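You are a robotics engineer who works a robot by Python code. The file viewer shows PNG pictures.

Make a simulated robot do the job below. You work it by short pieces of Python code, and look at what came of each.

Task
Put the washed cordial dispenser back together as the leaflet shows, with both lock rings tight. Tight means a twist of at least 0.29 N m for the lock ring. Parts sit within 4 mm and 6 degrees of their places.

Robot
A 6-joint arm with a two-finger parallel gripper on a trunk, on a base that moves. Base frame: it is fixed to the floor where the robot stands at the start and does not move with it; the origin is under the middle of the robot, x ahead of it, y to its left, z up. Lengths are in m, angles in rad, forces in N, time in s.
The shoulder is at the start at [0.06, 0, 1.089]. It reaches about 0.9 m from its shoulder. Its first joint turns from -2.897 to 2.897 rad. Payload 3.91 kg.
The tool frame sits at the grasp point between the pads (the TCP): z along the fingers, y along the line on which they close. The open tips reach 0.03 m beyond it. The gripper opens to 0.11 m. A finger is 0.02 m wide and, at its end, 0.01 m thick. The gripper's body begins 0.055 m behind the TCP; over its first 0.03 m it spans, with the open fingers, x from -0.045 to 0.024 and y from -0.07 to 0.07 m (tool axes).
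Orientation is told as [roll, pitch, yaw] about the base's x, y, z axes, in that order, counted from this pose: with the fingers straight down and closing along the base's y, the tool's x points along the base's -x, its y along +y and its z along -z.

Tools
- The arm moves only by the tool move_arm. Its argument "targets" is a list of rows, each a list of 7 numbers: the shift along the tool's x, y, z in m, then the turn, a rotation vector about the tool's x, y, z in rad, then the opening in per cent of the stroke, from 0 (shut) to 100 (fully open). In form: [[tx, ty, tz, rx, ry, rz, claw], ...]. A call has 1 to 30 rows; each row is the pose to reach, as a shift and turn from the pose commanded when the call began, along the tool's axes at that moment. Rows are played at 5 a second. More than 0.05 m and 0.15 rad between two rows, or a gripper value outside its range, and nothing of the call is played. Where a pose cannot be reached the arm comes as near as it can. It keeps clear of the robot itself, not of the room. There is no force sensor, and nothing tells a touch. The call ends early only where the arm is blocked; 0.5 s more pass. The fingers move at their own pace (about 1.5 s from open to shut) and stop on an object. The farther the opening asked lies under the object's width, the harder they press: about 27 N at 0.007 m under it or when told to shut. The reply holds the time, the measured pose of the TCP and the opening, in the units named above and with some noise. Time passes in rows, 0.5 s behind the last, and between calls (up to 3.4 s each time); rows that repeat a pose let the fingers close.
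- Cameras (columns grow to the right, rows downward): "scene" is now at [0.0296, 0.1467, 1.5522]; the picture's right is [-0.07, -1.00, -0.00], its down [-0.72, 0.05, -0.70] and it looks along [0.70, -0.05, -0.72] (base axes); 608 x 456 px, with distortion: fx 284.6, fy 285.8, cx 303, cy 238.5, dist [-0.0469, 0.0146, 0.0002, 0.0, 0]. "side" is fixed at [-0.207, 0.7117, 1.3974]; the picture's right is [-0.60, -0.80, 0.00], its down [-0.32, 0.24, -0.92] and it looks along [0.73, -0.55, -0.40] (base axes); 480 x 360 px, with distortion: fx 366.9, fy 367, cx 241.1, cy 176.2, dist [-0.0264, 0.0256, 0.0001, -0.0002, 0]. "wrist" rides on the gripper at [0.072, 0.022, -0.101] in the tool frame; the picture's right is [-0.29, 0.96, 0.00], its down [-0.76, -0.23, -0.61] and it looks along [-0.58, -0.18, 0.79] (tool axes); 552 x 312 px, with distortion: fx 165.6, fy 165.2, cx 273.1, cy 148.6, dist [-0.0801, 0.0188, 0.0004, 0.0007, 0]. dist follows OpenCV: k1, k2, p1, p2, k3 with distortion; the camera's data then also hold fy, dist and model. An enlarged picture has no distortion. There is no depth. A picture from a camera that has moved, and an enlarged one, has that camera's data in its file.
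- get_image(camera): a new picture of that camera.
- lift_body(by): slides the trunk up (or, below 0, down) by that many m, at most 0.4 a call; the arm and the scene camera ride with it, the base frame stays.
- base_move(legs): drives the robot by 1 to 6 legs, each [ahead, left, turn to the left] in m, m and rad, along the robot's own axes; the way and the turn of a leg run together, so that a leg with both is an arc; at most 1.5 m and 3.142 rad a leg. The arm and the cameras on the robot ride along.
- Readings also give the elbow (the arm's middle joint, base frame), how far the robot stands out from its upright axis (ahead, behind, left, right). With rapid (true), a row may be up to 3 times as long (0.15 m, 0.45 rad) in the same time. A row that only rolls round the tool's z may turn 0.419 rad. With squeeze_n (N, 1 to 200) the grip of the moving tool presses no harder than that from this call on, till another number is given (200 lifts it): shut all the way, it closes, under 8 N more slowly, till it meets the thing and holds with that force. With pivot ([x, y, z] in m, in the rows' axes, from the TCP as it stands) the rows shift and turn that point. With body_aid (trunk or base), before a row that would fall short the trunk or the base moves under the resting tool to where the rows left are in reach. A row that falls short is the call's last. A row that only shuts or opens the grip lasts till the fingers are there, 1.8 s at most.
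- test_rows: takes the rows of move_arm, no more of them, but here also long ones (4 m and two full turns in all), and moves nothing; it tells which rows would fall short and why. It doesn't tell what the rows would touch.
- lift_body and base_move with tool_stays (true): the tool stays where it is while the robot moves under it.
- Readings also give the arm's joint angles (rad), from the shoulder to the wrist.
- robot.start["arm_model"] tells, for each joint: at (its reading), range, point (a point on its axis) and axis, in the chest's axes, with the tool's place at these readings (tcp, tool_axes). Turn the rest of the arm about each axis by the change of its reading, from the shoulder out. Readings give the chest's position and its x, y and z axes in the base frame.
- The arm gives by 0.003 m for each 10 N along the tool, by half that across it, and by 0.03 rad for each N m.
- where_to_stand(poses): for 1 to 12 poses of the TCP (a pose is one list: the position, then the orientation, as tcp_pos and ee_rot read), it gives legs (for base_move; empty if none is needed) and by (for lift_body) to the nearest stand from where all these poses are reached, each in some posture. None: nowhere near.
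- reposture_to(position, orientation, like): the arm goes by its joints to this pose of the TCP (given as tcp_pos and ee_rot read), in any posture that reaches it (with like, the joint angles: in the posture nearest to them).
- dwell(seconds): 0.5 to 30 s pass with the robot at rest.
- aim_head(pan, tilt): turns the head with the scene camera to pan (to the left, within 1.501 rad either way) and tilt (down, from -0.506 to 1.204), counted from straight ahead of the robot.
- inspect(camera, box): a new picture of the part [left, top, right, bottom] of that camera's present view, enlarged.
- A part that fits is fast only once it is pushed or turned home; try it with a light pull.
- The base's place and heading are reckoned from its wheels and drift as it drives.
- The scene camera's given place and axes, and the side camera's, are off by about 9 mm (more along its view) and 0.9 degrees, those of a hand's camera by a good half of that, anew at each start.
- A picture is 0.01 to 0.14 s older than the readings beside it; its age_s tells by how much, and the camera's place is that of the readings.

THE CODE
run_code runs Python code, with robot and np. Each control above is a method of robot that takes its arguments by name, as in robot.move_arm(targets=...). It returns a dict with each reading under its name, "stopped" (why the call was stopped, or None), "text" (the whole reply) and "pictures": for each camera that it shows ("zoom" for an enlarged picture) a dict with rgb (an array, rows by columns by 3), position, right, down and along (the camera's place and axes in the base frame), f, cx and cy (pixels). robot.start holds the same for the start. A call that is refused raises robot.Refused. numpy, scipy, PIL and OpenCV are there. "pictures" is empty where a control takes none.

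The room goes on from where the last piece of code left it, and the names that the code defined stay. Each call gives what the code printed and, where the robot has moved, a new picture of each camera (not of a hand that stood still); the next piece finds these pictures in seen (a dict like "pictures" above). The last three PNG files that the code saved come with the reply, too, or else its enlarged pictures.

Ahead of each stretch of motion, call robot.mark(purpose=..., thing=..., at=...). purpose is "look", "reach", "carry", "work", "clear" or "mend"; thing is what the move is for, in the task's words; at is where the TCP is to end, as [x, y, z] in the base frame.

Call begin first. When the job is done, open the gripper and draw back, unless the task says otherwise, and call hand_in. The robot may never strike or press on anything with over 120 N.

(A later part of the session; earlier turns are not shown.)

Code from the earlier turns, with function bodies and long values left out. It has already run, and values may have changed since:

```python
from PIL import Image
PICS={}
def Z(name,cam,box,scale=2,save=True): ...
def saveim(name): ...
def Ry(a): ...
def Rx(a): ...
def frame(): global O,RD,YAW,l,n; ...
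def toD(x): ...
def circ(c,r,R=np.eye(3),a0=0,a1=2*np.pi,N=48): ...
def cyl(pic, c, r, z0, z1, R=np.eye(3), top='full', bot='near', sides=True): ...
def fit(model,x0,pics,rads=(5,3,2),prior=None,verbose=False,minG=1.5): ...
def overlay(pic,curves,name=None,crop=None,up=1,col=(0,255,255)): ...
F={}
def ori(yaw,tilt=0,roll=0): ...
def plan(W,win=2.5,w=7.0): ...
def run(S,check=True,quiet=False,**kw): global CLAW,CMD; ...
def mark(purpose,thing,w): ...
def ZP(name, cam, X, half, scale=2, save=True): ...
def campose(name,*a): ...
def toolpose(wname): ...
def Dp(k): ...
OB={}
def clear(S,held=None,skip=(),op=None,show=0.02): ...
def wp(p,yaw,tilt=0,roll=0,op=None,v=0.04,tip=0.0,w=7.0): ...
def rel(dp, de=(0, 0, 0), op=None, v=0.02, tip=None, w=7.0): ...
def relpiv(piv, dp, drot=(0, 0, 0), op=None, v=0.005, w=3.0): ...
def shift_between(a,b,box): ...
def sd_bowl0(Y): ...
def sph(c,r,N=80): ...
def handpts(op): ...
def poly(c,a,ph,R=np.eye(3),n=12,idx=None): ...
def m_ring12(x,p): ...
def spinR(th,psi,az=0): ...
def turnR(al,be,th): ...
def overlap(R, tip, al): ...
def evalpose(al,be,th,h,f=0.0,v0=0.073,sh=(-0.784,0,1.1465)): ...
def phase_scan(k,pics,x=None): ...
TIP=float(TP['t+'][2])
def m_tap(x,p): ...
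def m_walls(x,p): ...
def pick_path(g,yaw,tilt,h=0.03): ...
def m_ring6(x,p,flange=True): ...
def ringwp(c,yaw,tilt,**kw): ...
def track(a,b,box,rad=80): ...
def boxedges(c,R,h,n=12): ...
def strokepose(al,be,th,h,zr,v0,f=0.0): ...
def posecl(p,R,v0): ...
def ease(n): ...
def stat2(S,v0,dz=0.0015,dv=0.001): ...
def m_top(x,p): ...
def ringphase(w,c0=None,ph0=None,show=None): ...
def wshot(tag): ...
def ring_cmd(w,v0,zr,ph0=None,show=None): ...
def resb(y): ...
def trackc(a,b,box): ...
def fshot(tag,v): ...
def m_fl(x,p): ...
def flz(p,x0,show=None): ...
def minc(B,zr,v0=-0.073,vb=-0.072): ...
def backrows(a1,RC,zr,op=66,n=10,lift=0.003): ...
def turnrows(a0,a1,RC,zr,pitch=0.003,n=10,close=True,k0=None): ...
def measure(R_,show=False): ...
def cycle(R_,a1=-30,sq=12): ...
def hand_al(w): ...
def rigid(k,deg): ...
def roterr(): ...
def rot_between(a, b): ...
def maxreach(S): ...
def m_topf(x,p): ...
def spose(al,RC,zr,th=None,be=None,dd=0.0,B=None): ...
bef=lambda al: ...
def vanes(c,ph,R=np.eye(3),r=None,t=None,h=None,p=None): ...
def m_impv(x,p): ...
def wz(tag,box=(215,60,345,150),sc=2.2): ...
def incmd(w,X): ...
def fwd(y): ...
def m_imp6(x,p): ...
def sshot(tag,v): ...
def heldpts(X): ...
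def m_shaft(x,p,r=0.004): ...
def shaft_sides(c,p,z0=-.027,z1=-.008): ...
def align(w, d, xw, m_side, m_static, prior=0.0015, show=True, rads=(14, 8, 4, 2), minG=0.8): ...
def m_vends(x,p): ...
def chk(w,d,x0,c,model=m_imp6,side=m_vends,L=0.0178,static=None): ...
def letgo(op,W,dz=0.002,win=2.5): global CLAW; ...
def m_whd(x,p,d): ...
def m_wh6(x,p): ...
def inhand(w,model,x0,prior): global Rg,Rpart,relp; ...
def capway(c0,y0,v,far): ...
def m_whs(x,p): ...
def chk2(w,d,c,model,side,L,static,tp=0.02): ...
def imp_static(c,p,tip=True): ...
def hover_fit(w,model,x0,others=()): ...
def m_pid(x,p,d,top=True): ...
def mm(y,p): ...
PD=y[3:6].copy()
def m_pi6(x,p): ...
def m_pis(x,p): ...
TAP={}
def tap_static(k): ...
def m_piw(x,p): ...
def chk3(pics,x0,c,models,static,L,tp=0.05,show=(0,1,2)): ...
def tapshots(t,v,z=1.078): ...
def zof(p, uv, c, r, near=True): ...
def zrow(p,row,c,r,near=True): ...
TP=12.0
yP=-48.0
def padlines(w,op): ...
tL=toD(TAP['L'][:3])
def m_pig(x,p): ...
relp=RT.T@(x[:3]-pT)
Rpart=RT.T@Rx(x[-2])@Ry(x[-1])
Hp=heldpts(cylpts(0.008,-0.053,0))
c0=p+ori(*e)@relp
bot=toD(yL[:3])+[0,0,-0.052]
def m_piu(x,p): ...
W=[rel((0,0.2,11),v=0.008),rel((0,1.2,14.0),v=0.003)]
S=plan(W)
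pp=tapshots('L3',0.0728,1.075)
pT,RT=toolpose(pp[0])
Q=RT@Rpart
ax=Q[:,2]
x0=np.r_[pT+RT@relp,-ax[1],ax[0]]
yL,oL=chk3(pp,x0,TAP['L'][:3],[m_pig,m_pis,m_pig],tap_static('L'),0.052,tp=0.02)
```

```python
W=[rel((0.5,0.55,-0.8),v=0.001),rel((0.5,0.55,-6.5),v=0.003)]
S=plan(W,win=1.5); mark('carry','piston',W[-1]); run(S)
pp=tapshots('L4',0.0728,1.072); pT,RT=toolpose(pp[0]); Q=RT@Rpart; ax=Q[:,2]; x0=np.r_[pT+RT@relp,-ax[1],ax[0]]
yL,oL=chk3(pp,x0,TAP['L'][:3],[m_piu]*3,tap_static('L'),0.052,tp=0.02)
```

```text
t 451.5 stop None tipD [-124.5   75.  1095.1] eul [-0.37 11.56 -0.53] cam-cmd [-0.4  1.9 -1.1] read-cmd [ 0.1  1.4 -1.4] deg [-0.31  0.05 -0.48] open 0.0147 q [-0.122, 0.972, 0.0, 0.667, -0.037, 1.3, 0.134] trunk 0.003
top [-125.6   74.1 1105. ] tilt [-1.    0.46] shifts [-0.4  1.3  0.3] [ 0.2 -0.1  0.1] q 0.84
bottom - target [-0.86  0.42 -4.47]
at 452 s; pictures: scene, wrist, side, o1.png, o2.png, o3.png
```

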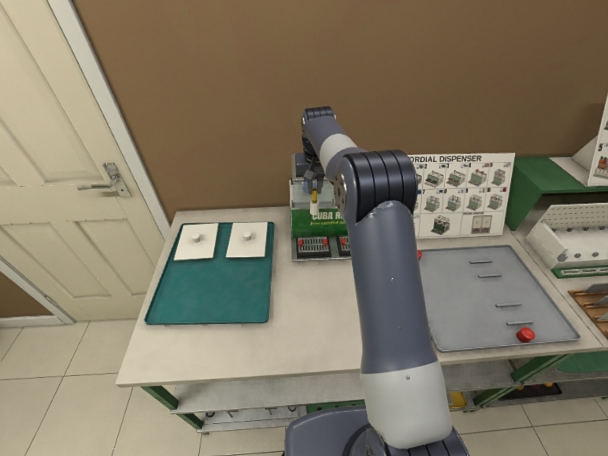

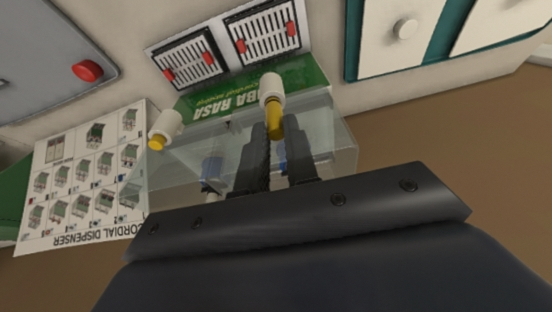

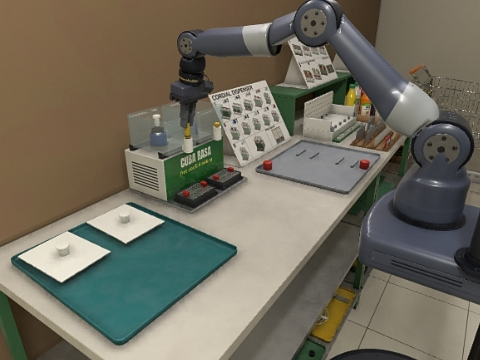

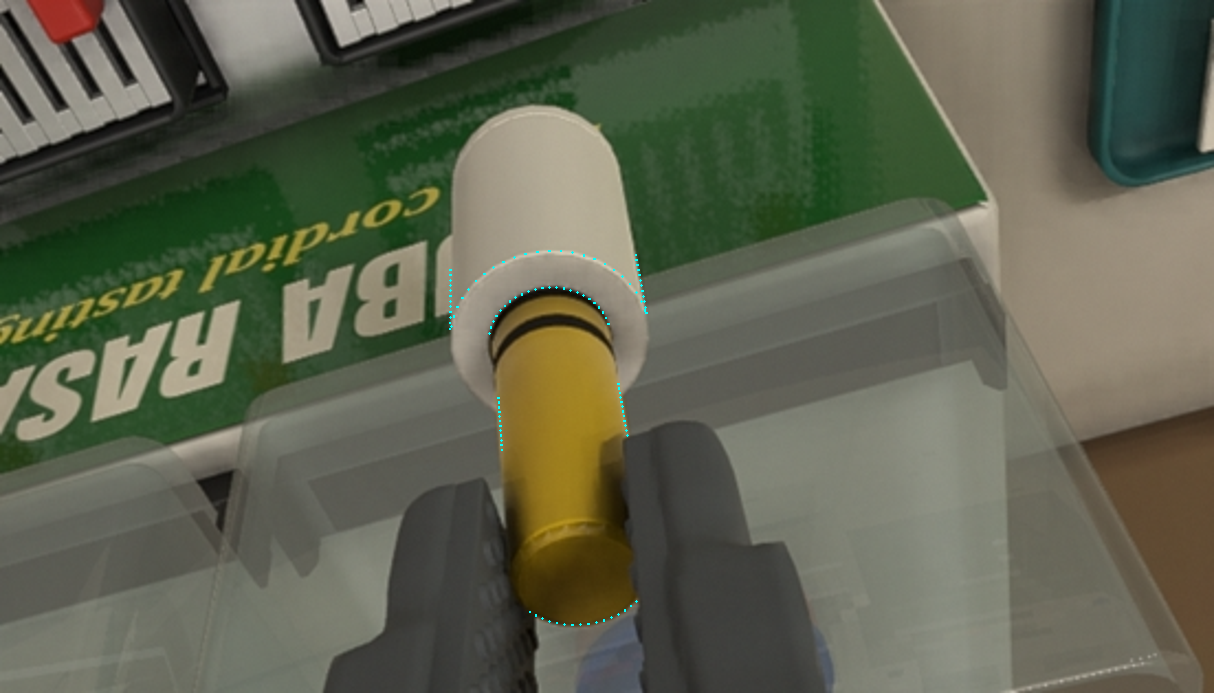

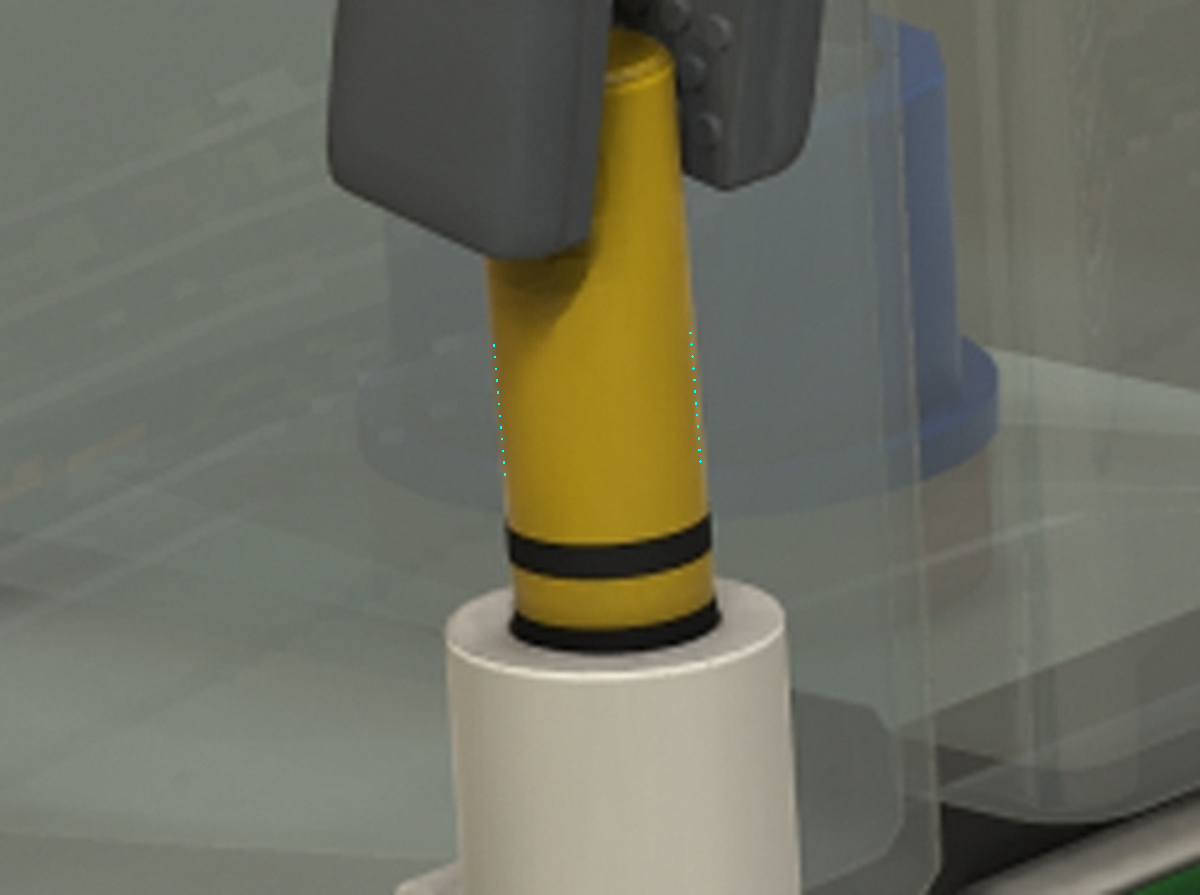

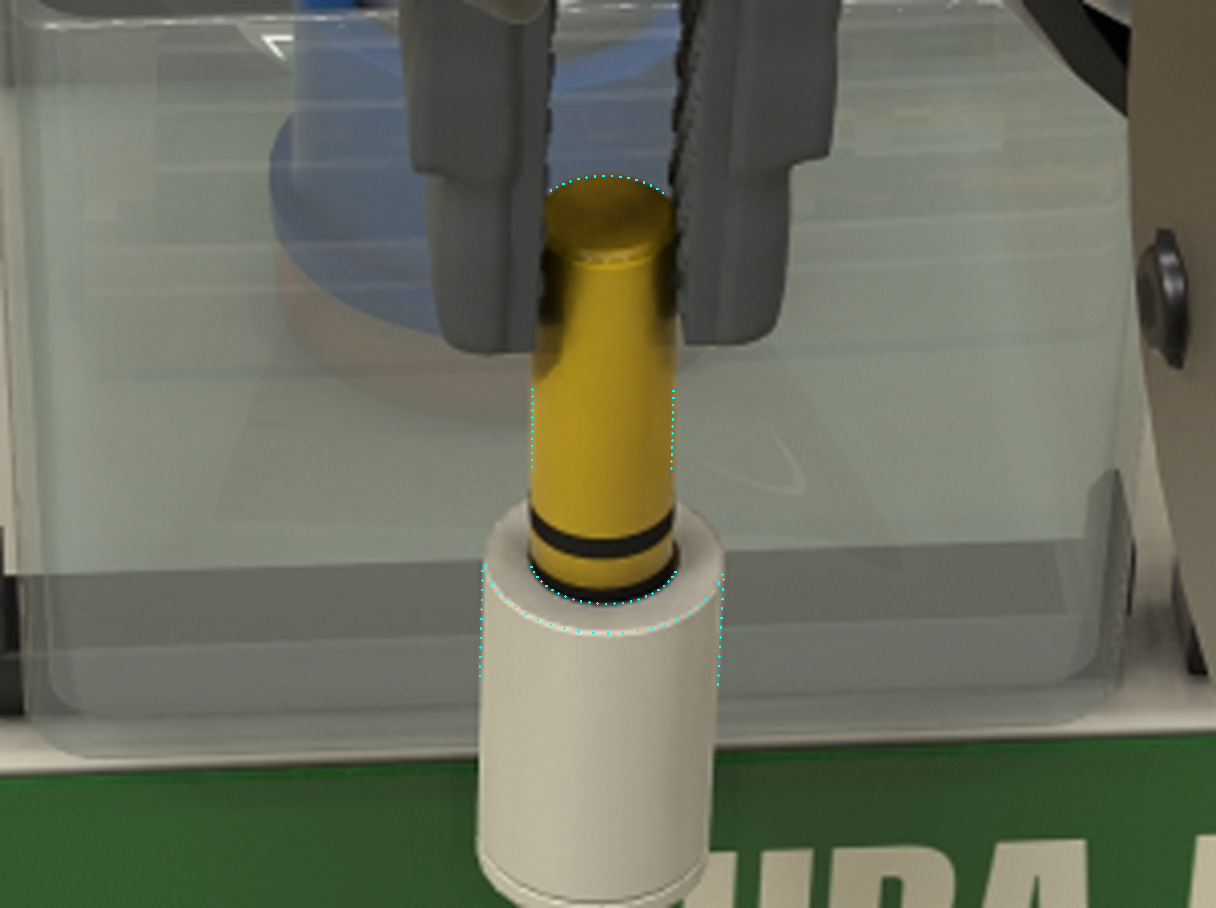

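```python
bot=toD(yL[:3])+[0,0,-0.050]
W=[relpiv(bot,(0.3,-0.2,-10),(0,-0.2,0.6),v=0.005),relpiv(bot,(0.3,-0.2,-30),(0,-0.2,0.6),v=0.007),relpiv(bot,(0.3,-0.2,-37.2),(0,-0.2,0.6),v=0.004)]
S=plan(W); mark('work','piston',W[-1]); run(S)
pp=tapshots('L5',0.0728,1.062); pT,RT=toolpose(pp[0]); print('piston top by hand',np.round(toD(pT+RT@relp)*1e3,1))
for p_ in pp: saveim(p_)
```

```text
t 453.5 stop None tipD [-122.5   73.2 1062.2] eul [-0.64 12.1   0.41] cam-cmd [1.3 0.6 3.1] read-cmd [ 0.8 -0.6  3.4] deg [-0.01 -0.3  -0.56] open 0.0147 q [-0.113, 0.993, 0.0, 0.735, -0.019, 1.203, 0.127] trunk 0.003
piston top by hand [-124.    72.9 1072.1]
at 454 s; pictures: scene, wrist, side, wL5.png, dL5.png, sL5.png
```

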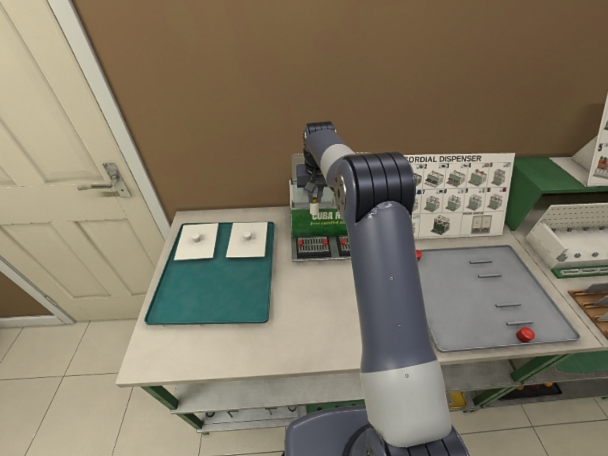

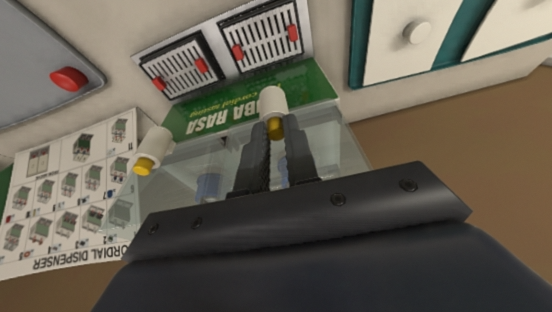

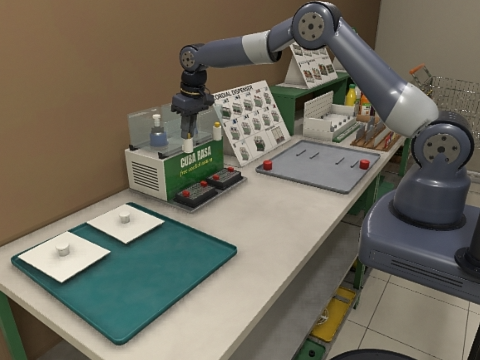

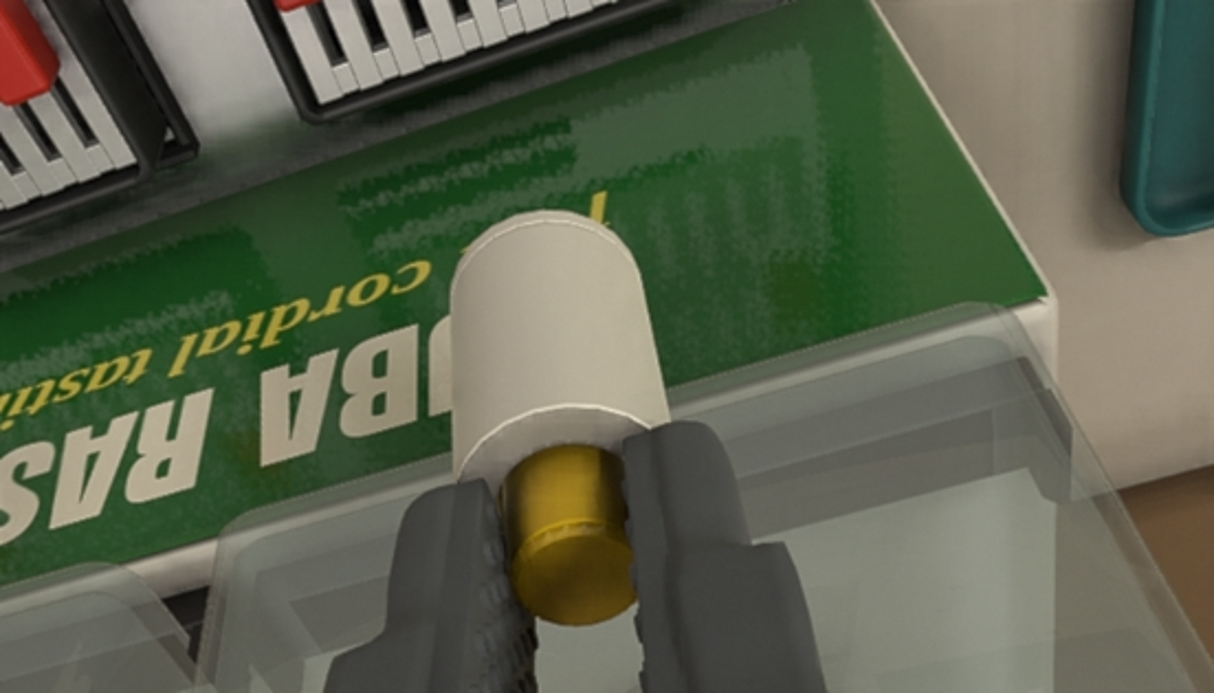

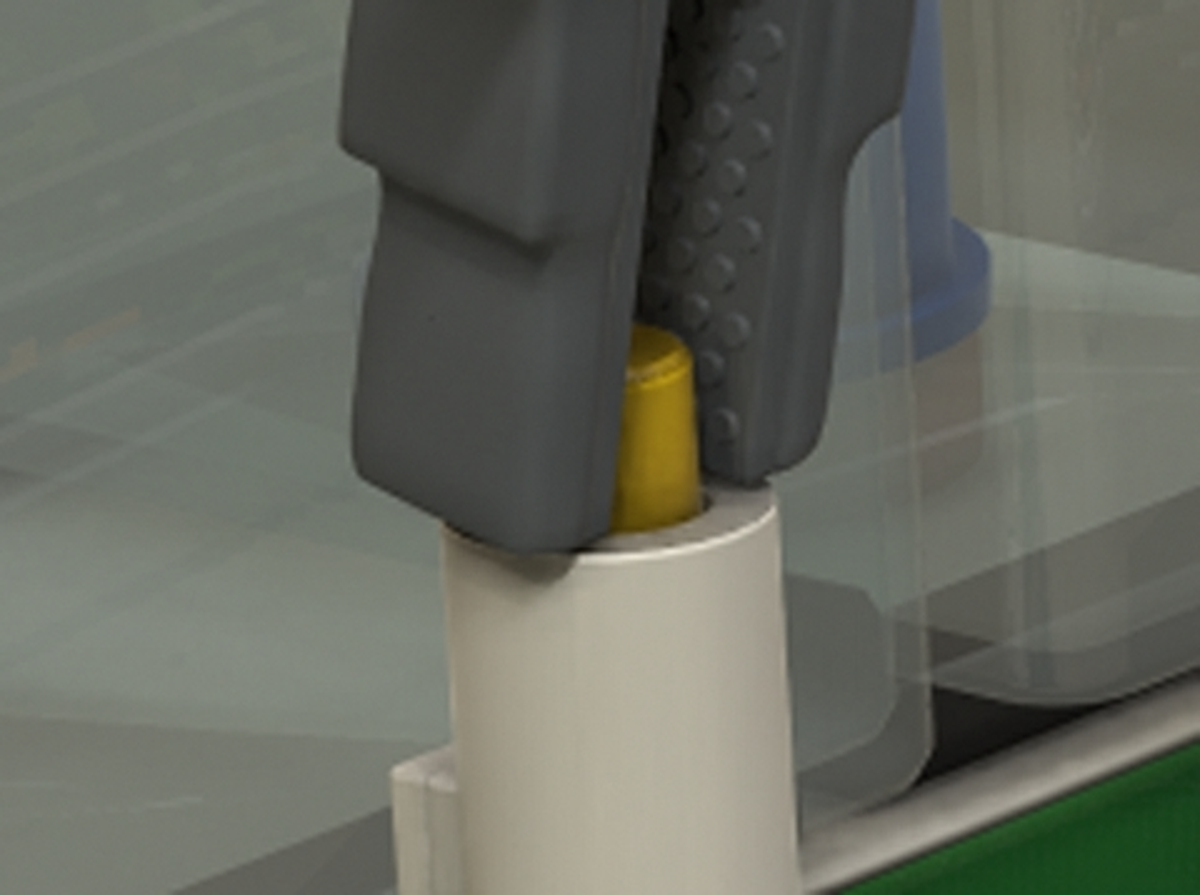

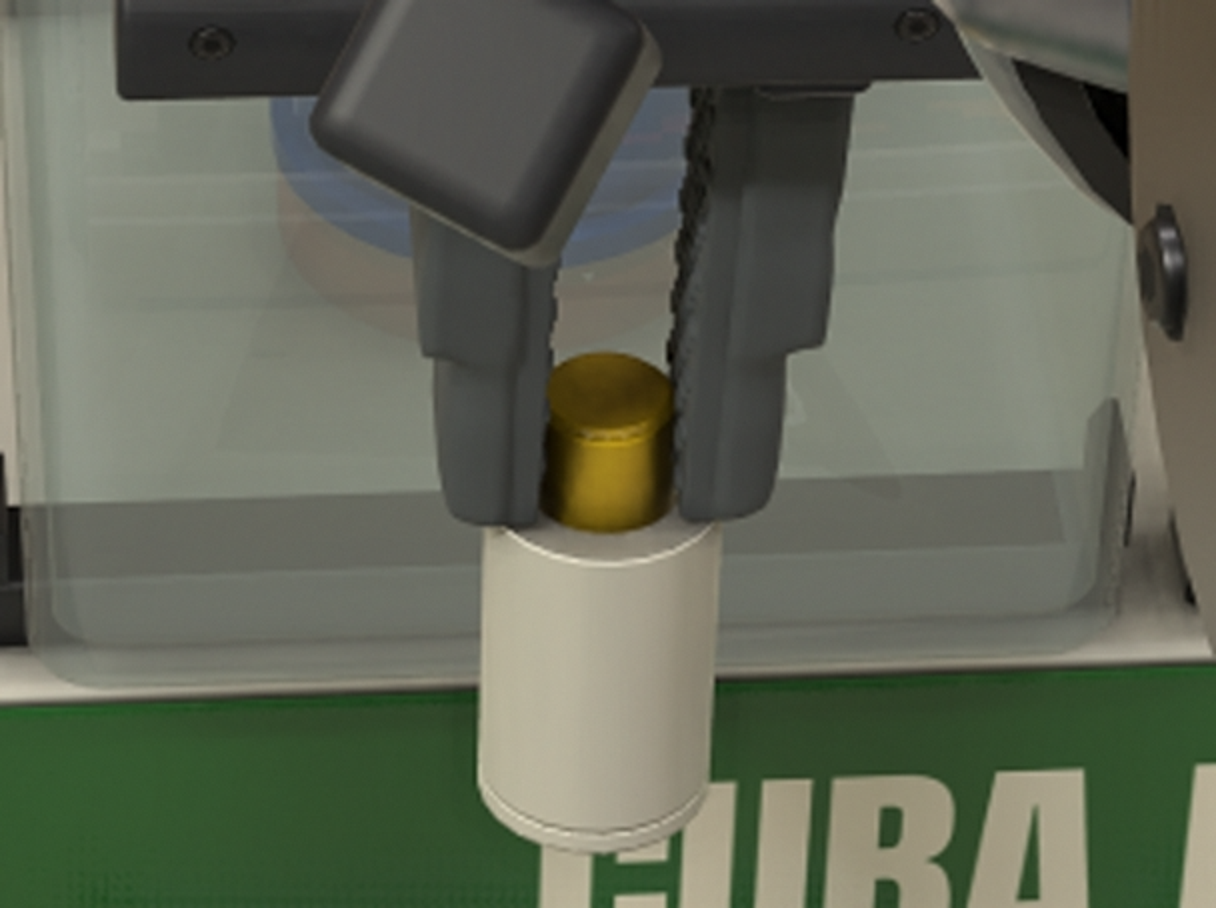

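```python
print(Dp('reA'),Dp('reB'),F['reA'])
OB['pisL']=(lambda c:(lambda X:np.maximum(np.linalg.norm(X[:,:2]-c[:2],axis=1)-0.008,X[:,2]-1.0715)+np.maximum(0,1.05-X[:,2])))(tL)
cA=Dp('reA'); yA=-24.; TC=12.
W=[rel((-2,0,22),op=34,v=0.012), wp([-0.185,0.03,1.095],-3,TC,op=50,v=0.035,tip=TIP), wp([-0.215,-0.17,1.02],-17,TC,v=0.044,tip=TIP), wp(cA+[0,0,0.05]+fwd(yA)*-0.008,yA,TC,v=0.04,tip=TIP), wp(cA+[0,0,0.012]+fwd(yA)*-0.0015,yA,TC,v=0.018,tip=TIP)]
S=letgo(34,W,dz=0.002); clear(S,skip=(),show=0.03); print(maxreach(S))
for k,cl in S: print(np.round((k[:3]+ori(*k[3:])[:,2]*TIP)*1e3),np.round(k[3:]),round(cl*1.1))
```

```text
[-0.2024 -0.2769  0.8831] [-0.5062 -0.491   0.8832] (<function m_cyl at 0x7f05351d76a0>, array([ 0.7652, -0.145 ,  0.8831,  0.017 ,  0.0268]), ['s0_t1', 'd0_t1'])
rows 19 near: {'fing-trayrim': (np.float64(23.6), 18), 'fing-reA': (np.float64(13.6), 18), 'fing-setL': (np.float64(3.6), 0), 'fing-pisL': (np.float64(6.2), 4)}
0.6333
[-124.   73. 1061.] [-0. 12.  0.] 34
[-124.   73. 1061.] [-0. 12.  0.] 34
[-124.   73. 1062.] [-0. 12.  0.] 34
[-125.   72. 1068.] [-0. 12.  0.] 34
[-133.   67. 1078.] [-0. 12.  0.] 34
[-151.   54. 1086.] [-1. 12.  0.] 50
[-173.   31. 1088.] [-3. 12.  0.] 50
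[-188.   -2. 1082.] [-5. 12.  0.] 50
[-196.  -41. 1068.] [-8. 12.  0.] 50
[-202.  -82. 1053.] [-11.  12.   0.] 50
[-208. -122. 1037.] [-14.  12.   0.] 50
[-212. -160. 1019.] [-16.  12.   0.] 50
[-213. -195.  998.] [-19.  12.   0.] 50
[-212. -226.  973.] [-21.  12.   0.] 50
[-210. -253.  948.] [-23.  12.   0.] 50
[-208. -270.  926.] [-24.  12.   0.] 50
[-206. -275.  909.] [-24.  12.   0.] 50
[-204. -276.  898.] [-24.  12.   0.] 50
[-204. -276.  894.] [-24.  12.   0.] 50
at 454 s; pictures: none, as the robot has not moved
```

```python
mark('clear','piston',W[0]); run(S[:5],quiet=True) if False else None
mark('reach','red cap',W[-1]); run(S)
wshot('wr1'); 
def m_red(x,p,r=0.017,h=0.0263):
    R=Rx(x[3])@Ry(x[4]); return cyl(p,x[:3],r,-h,-0.001,R,top='far',bot='near')
xR,cR=hover_fit('wr1',m_red,np.r_[F['reA'][1][:3],0,0])
ZP('dL6','side',[-0.125,0.0,1.06],40,2); saveim('wr1')
```

```text
t 458.5 stop None tipD [-203.6 -275.5  896.1] eul [-24.08  11.94   0.08] cam-cmd [0.2 0.8 1.7] read-cmd [0.3 1.2 1.3] deg [ 0.1   0.02 -0.07] open 0.0494 q [0.447, 1.157, 0.0, 0.948, 0.01, 0.829, -0.033] trunk 0.003
[-204.8 -274.6  886.2] q 0.84 commanded [-204.9 -275.5  884.5]
at 458 s; pictures: scene, wrist, side, o1.png, dL6.png, wr1.png
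```

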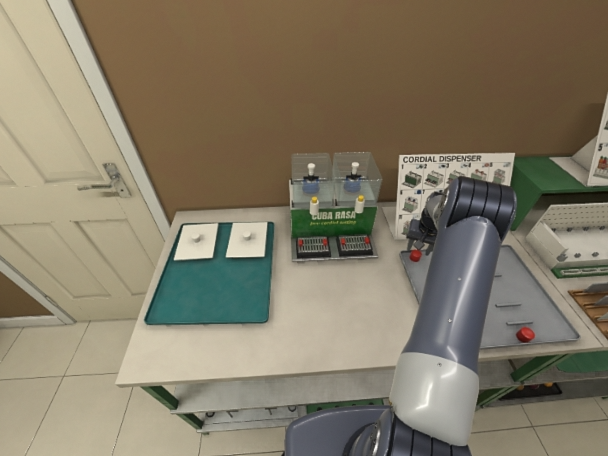

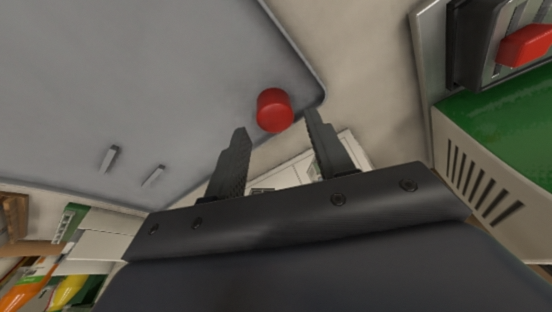

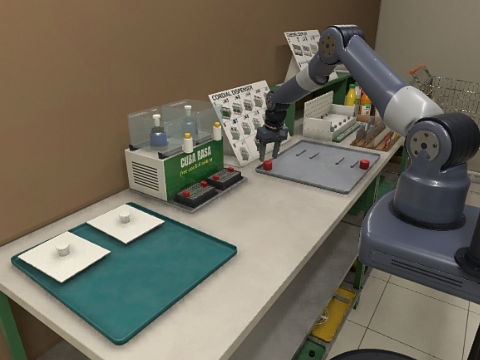

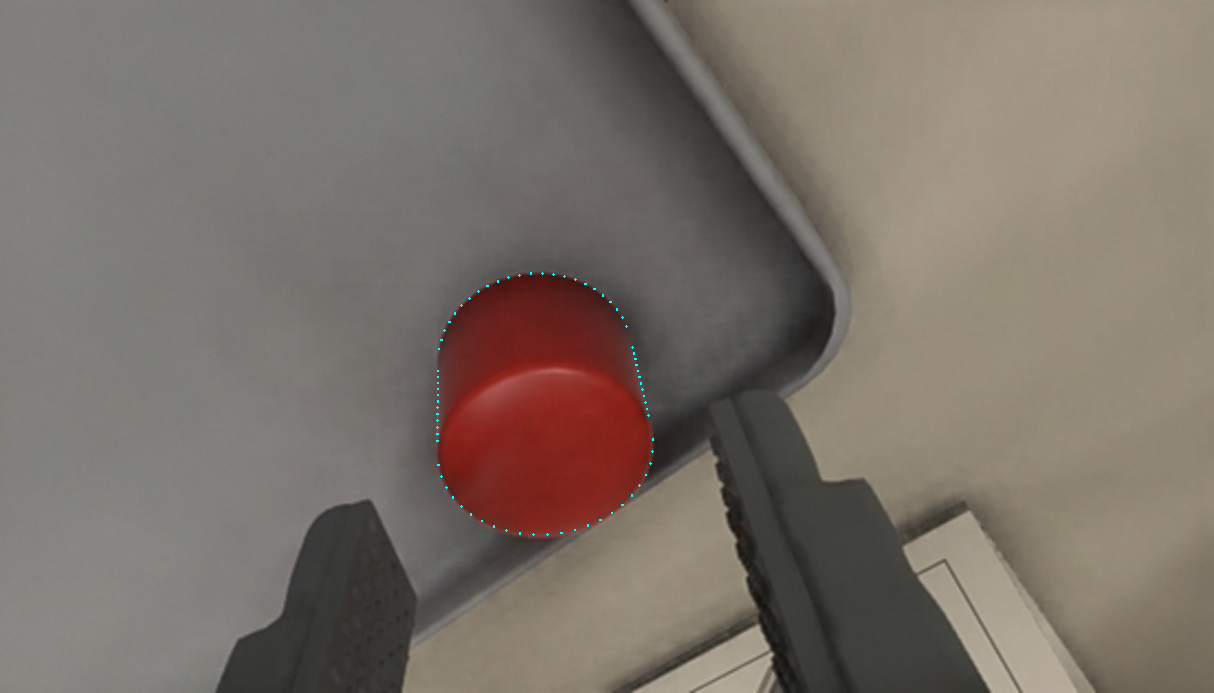

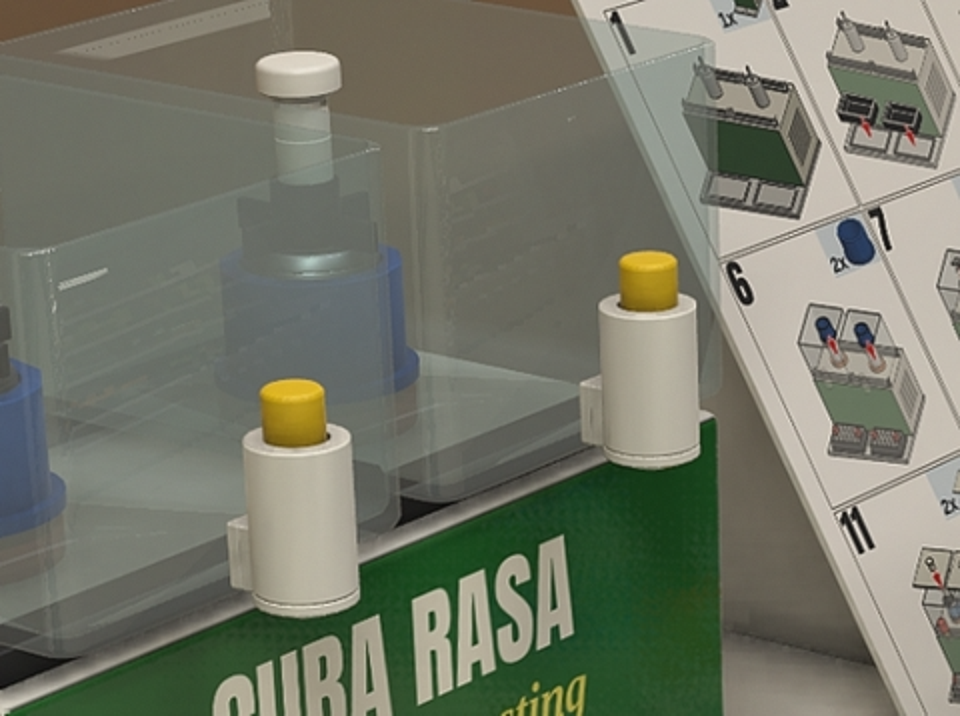

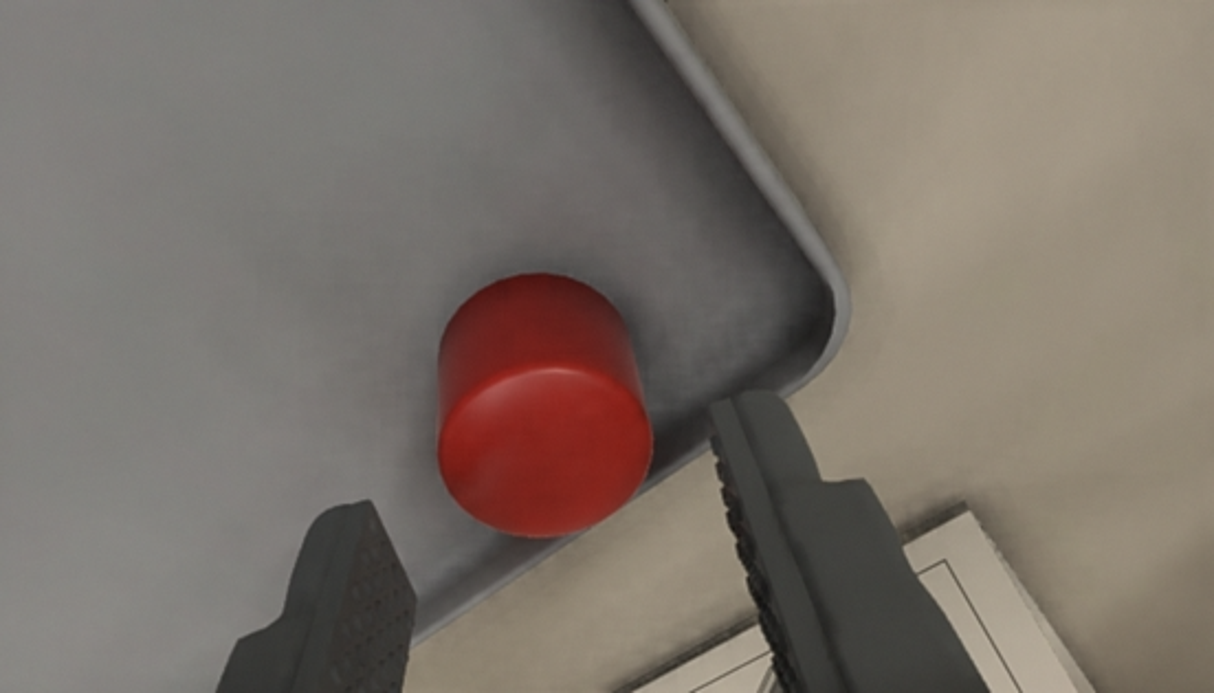

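```python
print([ (k,PICS[k]['cam'],[round(b) for b in PICS[k].get('box',[])]) for k in list(PICS)[:70]])
import os; print(sorted(os.listdir('.'))[:200])
```

```text
[('s_base', 'scene', [225, 140, 345, 260]), ('d_base', 'side', [115, 110, 255, 215]), ('S0', 'scene', []), ('s_under', 'scene', [90, 300, 520, 456]), ('d_under', 'side', [240, 180, 480, 360]), ('w_under', 'wrist', [170, 0, 450, 160]), ('s0_top', 'scene', [228, 143, 329, 219]), ('s0_plate', 'scene', [243, 192, 344, 268]), ('d0_top', 'side', [120, 108, 226, 188]), ('d0_plate', 'side', [160, 155, 256, 227]), ('s0_t1', 'scene', [354, 203, 455, 279]), ('s0_t2', 'scene', [425, 198, 526, 274]), ('s0_t3', 'scene', [398, 228, 499, 304]), ('d0_t1', 'side', [253, 135, 333, 195]), ('d0_t2', 'side', [305, 135, 385, 195]), ('w0_t', 'wrist', [222, 103, 372, 203]), ('s0_bR', 'scene', [160, 250, 270, 332]), ('s0_bL', 'scene', [85, 268, 205, 366]), ('s0_lid', 'scene', [115, 215, 235, 295]), ('d0_bR', 'side', [125, 200, 245, 295]), ('d0_bL', 'side', [55, 232, 195, 337]), ('d0_lid', 'side', [10, 190, 170, 290]), ('w0b_t', 'wrist', [222, 103, 372, 203]), ('s0b_top', 'scene', [222, 150, 330, 231]), ('w1_t', 'wrist', [190, 45, 365, 180]), ('s1_t', 'scene', [372, 240, 530, 355]), ('s1_top', 'scene', [255, 165, 365, 265]), ('d1_hand', 'side', [360, 0, 440, 65]), ('w2', 'wrist', [110, 0, 440, 190]), ('_t', 'side', []), ('d2', 'side', [259, 91, 399, 196]), ('s2', 'scene', [363, 236, 513, 348]), ('w2b', 'wrist', [330, 0, 552, 150]), ('w2f', 'wrist', [215, 100, 345, 195]), ('d2f', 'side', [289, 119, 369, 179]), ('w2g', 'wrist', [130, 150, 440, 290]), ('w3', 'wrist', [200, 0, 500, 190]), ('d3', 'side', [152, 149, 248, 221]), ('s3', 'scene', [246, 205, 348, 281]), ('w3b', 'wrist', [90, 40, 300, 190]), ('d4', 'side', [152, 149, 248, 221]),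 ('s4', 'scene', [246, 205, 348, 281]), ('w4', 'wrist', [200, 0, 500, 190]), ('w5', 'wrist', [90, 20, 370, 200]), ('d5', 'side', [168, 140, 264, 212]), ('w6', 'wrist', [90, 20, 370, 200]), ('d6', 'side', [168, 140, 264, 212]), ('s6_t', 'scene', [425, 240, 555, 345]), ('w7', 'wrist', [130, 20, 450, 210]), ('s7', 'scene', [256, 201, 366, 284]), ('d7', 'side', [162, 146, 258, 218]), ('w8', 'wrist', [130, 20, 450, 210]), ('d8', 'side', [147, 151, 243, 223]), ('w9', 'wrist', [130, 20, 450, 210]), ('d9', 'side', [147, 151, 243, 223]), ('w10', 'wrist', [130, 20, 450, 210]), ('d10', 'side', [147, 151, 243, 223]), ('w11', 'wrist', [130, 20, 450, 210]), ('d11', 'side', [183, 142, 263, 202]), ('w12', 'wrist', [130, 20, 450, 210]), ('d12', 'side', [170, 139, 266, 211]), ('w13', 'wrist', [140, 20, 460, 200]), ('d13', 'side', [289, 137, 385, 209]), ('w14', 'wrist', [200, 60, 380, 170]), ('w15', 'wrist', [195, 45, 375, 160]), ('d15', 'side', [118, 100, 198, 160]), ('s15', 'scene', [237, 139, 339, 216]), ('w16', 'wrist', [195, 45, 375, 160]), ('d16', 'side', [119, 109, 199, 169]), ('w17', 'wrist', [170, 30, 420, 175])]
['.link', '.mark', '.new', '.shown', 'base.png', 'd0_bL.png', 'd0_bR.png', 'd0_lid.png', 'd0_t1.png', 'd0_t2.png', 'd0_top.png', 'd13.png', 'd17.png', 'd2.png', 'd22_u.png', 'd2f.png', 'd3.png', 'd34b.png', 'dI2.png', 'dI4.png', 'dJ4.png', 'dL5.png', 'dL6.png', 'dP3.png', 'dP4.png', 'dP5.png', 'dP5z.png', 'dT.png', 'dT2.png', 'dW5.png', 'dW6.png', 'dX4.png', 'd_base.png', 'd_under.png', 'da0.png', 'da1.png', 'da10.png', 'da19.png', 'da2.png', 'da20.png', 'da22.png', 'da23.png', 'da3.png', 'da4.png', 'da5.png', 'da6.png', 'db1.png', 'db2.png', 'f4.png', 'fa10.png', 'fa14.png', 'fa17.png', 'fb1.png', 'fb13.png', 'fb8.png', 'fb9.png', 'iA.png', 'iB.png', 'l1.png', 'l11.png',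 'l2.png', 'l3.png', 'l7.png', 'l9.png', 'leaf.png', 'lf6.png', 'lf6s.png', 'now.json', 'o1.png', 'o2.png', 'o3.png', 'o_iA.png', 'o_iB.png', 'ov1.png', 'ov2.png', 'ov3.png', 'ov_d0_t2.png', 'ov_d0_top.png', 'ov_s0_t1.png', 'ov_s0_t2.png', 'pics', 'printed.txt', 'rk.png', 'rkd.png', 's0_bL.png', 's0_bR.png', 's0_lid.png', 's0_plate.png', 's0_t1.png', 's0_t2.png', 's0_t3.png', 's0_top.png', 's1_t.png', 's1_top.png', 's2.png', 's21_bL.png', 's21_bR.png', 's22_u.png', 's23_b.png', 's23_top.png', 's3.png', 's36.png', 's36_b.png', 's6_t.png', 'sL5.png', 'sP2.png', 'sP3.png', 'sP4.png', 'sT.png', 'sT3.png', 'sT4.png', 'sT5.png', 'sT6.png', 'sT7.png', 'sWA.png', 's_base.png', 's_under.png', 'sa0.png', 'sa4.png', 'tb.png', 'tray.png', 'w0_t.png', 'w13.png', 'w1_t.png', 'w2.png', 'w23.png', 'w28.png', 'w2f.png', 'w2g.png', 'w3.png', 'w36.png', 'w7.png', 'w9.png', 'wB0z.png', 'wI2.png', 'wI4.png', 'wJ4.png', 'wL5.png', 'wP3.png', 'wP4.png', 'wW6.png', 'w_under.png', 'wa0.png', 'wa1.png', 'wa14.png', 'wa17.png', 'wa18.png', 'wa19.png', 'wa2.png', 'wa21.png', 'wa22.png', 'wa24.png', 'wa3.png', 'wa4.png', 'wb1.png', 'wb13.png', 'wb14.png', 'wb15.png', 'wb2.png', 'wb9.png', 'wr1.png']
at 458 s; pictures: none, as the robot has not moved
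```

View /workspace/leaf.png

```text
The path /workspace/leaf.png does not exist. Please provide a valid path.
```

```python
print(os.getcwd())
Z('lfa','scene',[395,205,455,245],2); Z('lfb','side',[228,128,268,168],3)
Image.open('l11.png').save('l11c.png')
```

```text
/workdir/runs/start0
at 458 s; pictures: lfa.png, lfb.png, l11c.png
```

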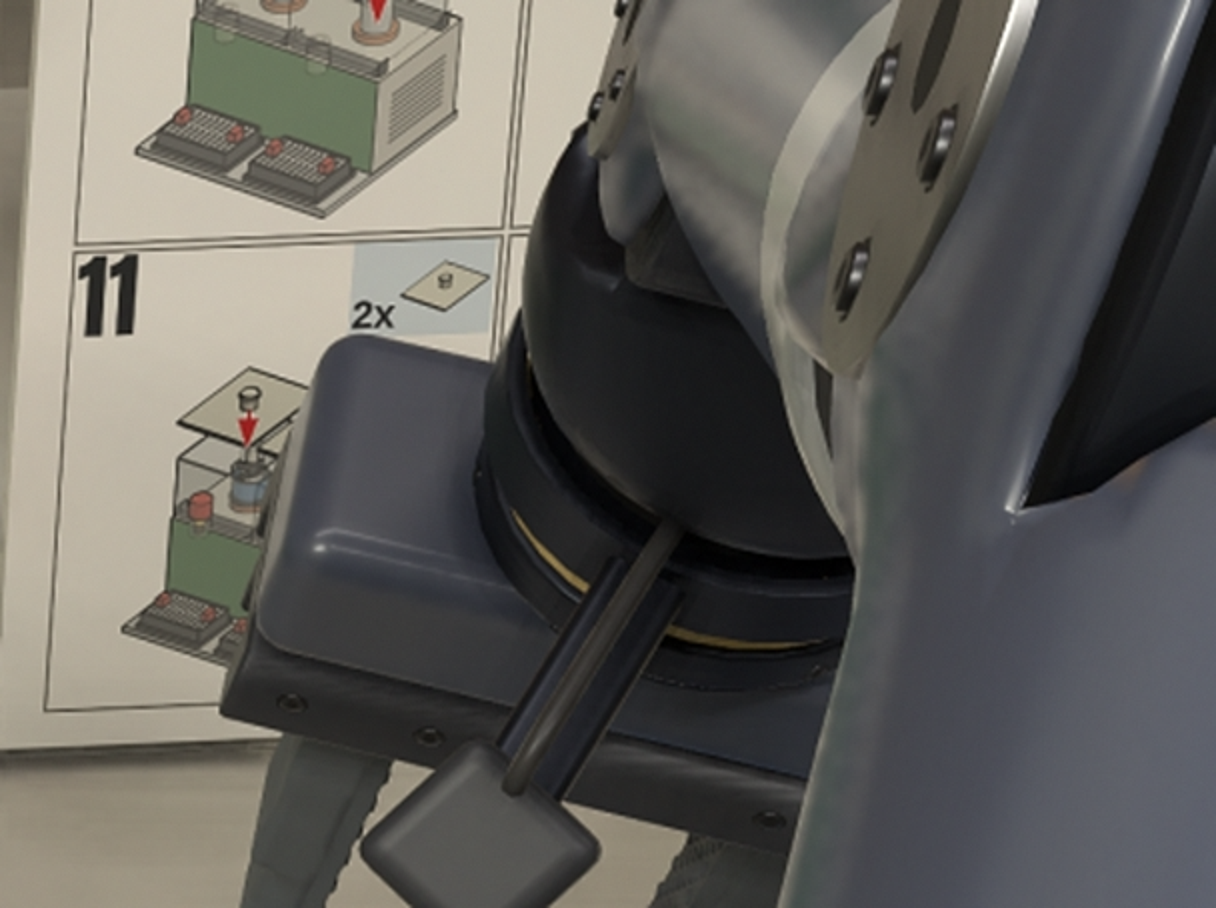

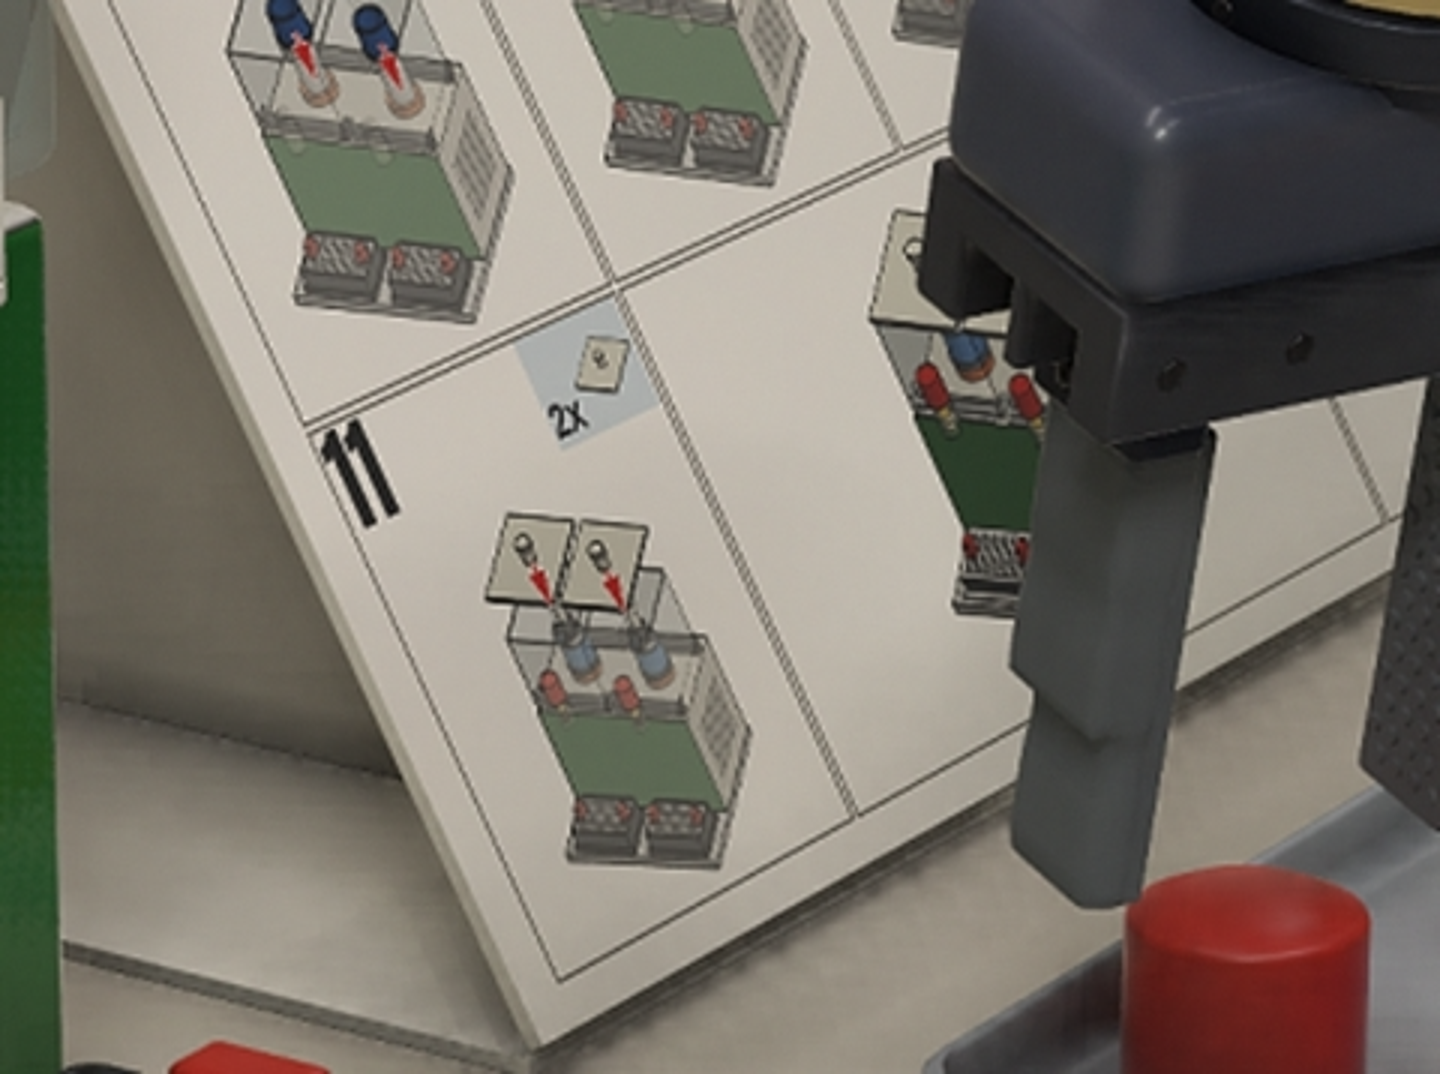

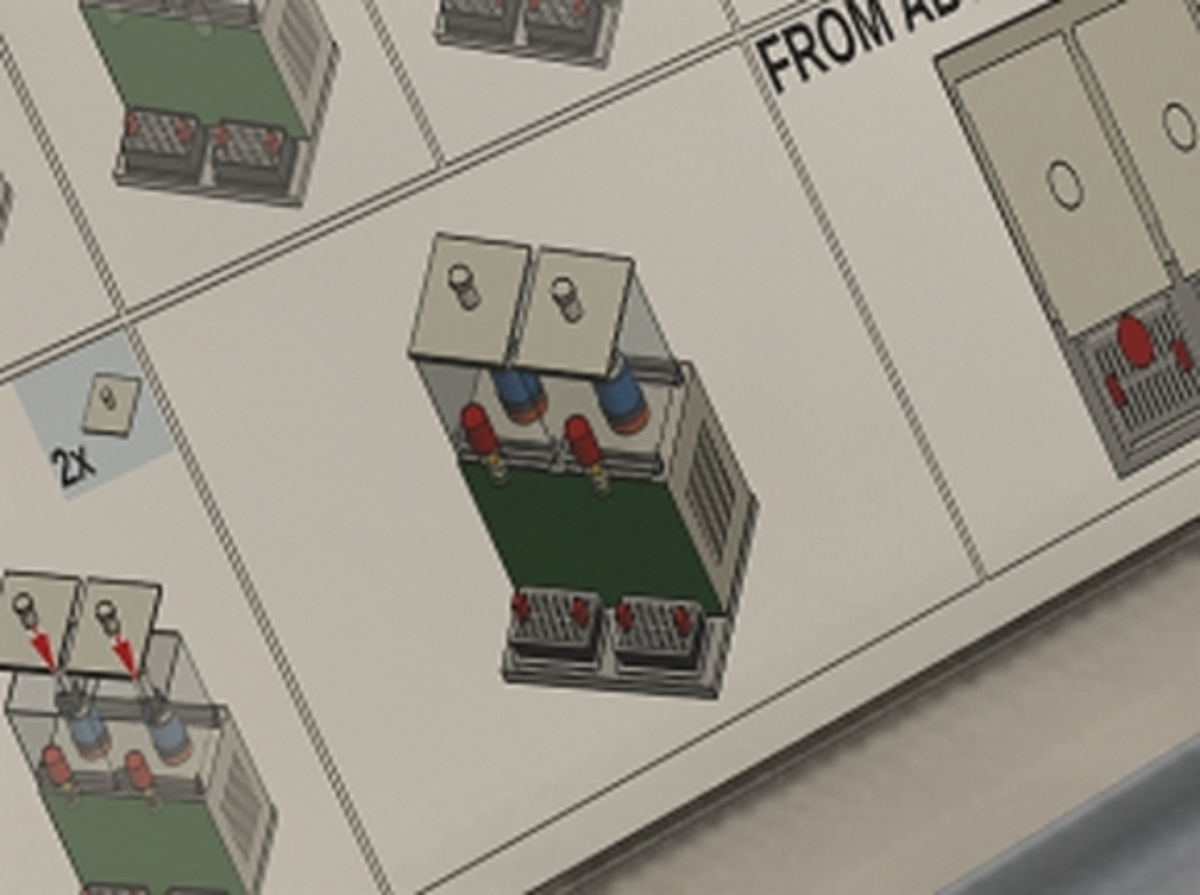

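```python
ZP('dr1','side',Dp('reA')+[0,0,-0.005],14,2.5,save=False)
def m_red2(x,p):
    cam=PICS[p]['cam']; s=x[5:8] if cam=='wrist' else np.zeros(3)
    return [cv+s for cv in cyl(p,x[:3],x[3],-x[4],-0.0012,np.eye(3),top='far',bot='near' if cam=='wrist' else None)]
y=fit(m_red2,np.r_[F['reA'][1][:3],0.017,0.0263,0,0,0],['wr1','dr1'],rads=(14,8,4,2),prior=[.003,.003,.002,.001,.001,.001,.001,.001])
print(np.round(toD(y[:3])*1e3,1),np.round(y[3:5]*1e3,2),np.round(y[5:]@RD*1e3,2),fit.q)
overlay('wr1',m_red2(y,'wr1'),'o1'); overlay('dr1',m_red2(y,'dr1'),'o2')
pT,RT=toolpose('wr1'); print('rel',np.round(RT.T@(y[:3]+y[5:8]-pT)*1e3,1), np.round(incmd('wr1',y[:3]+y[5:8])*1e3,1))
```

```text
[-202.6 -276.3  884.1] [17.28 28.12] [-0.15  0.2  -0.44] 0.859375
rel [ 1.5 -0.2 39. ] [-202.9 -276.9  882. ]
at 458 s; pictures: o1.png, o2.png
```

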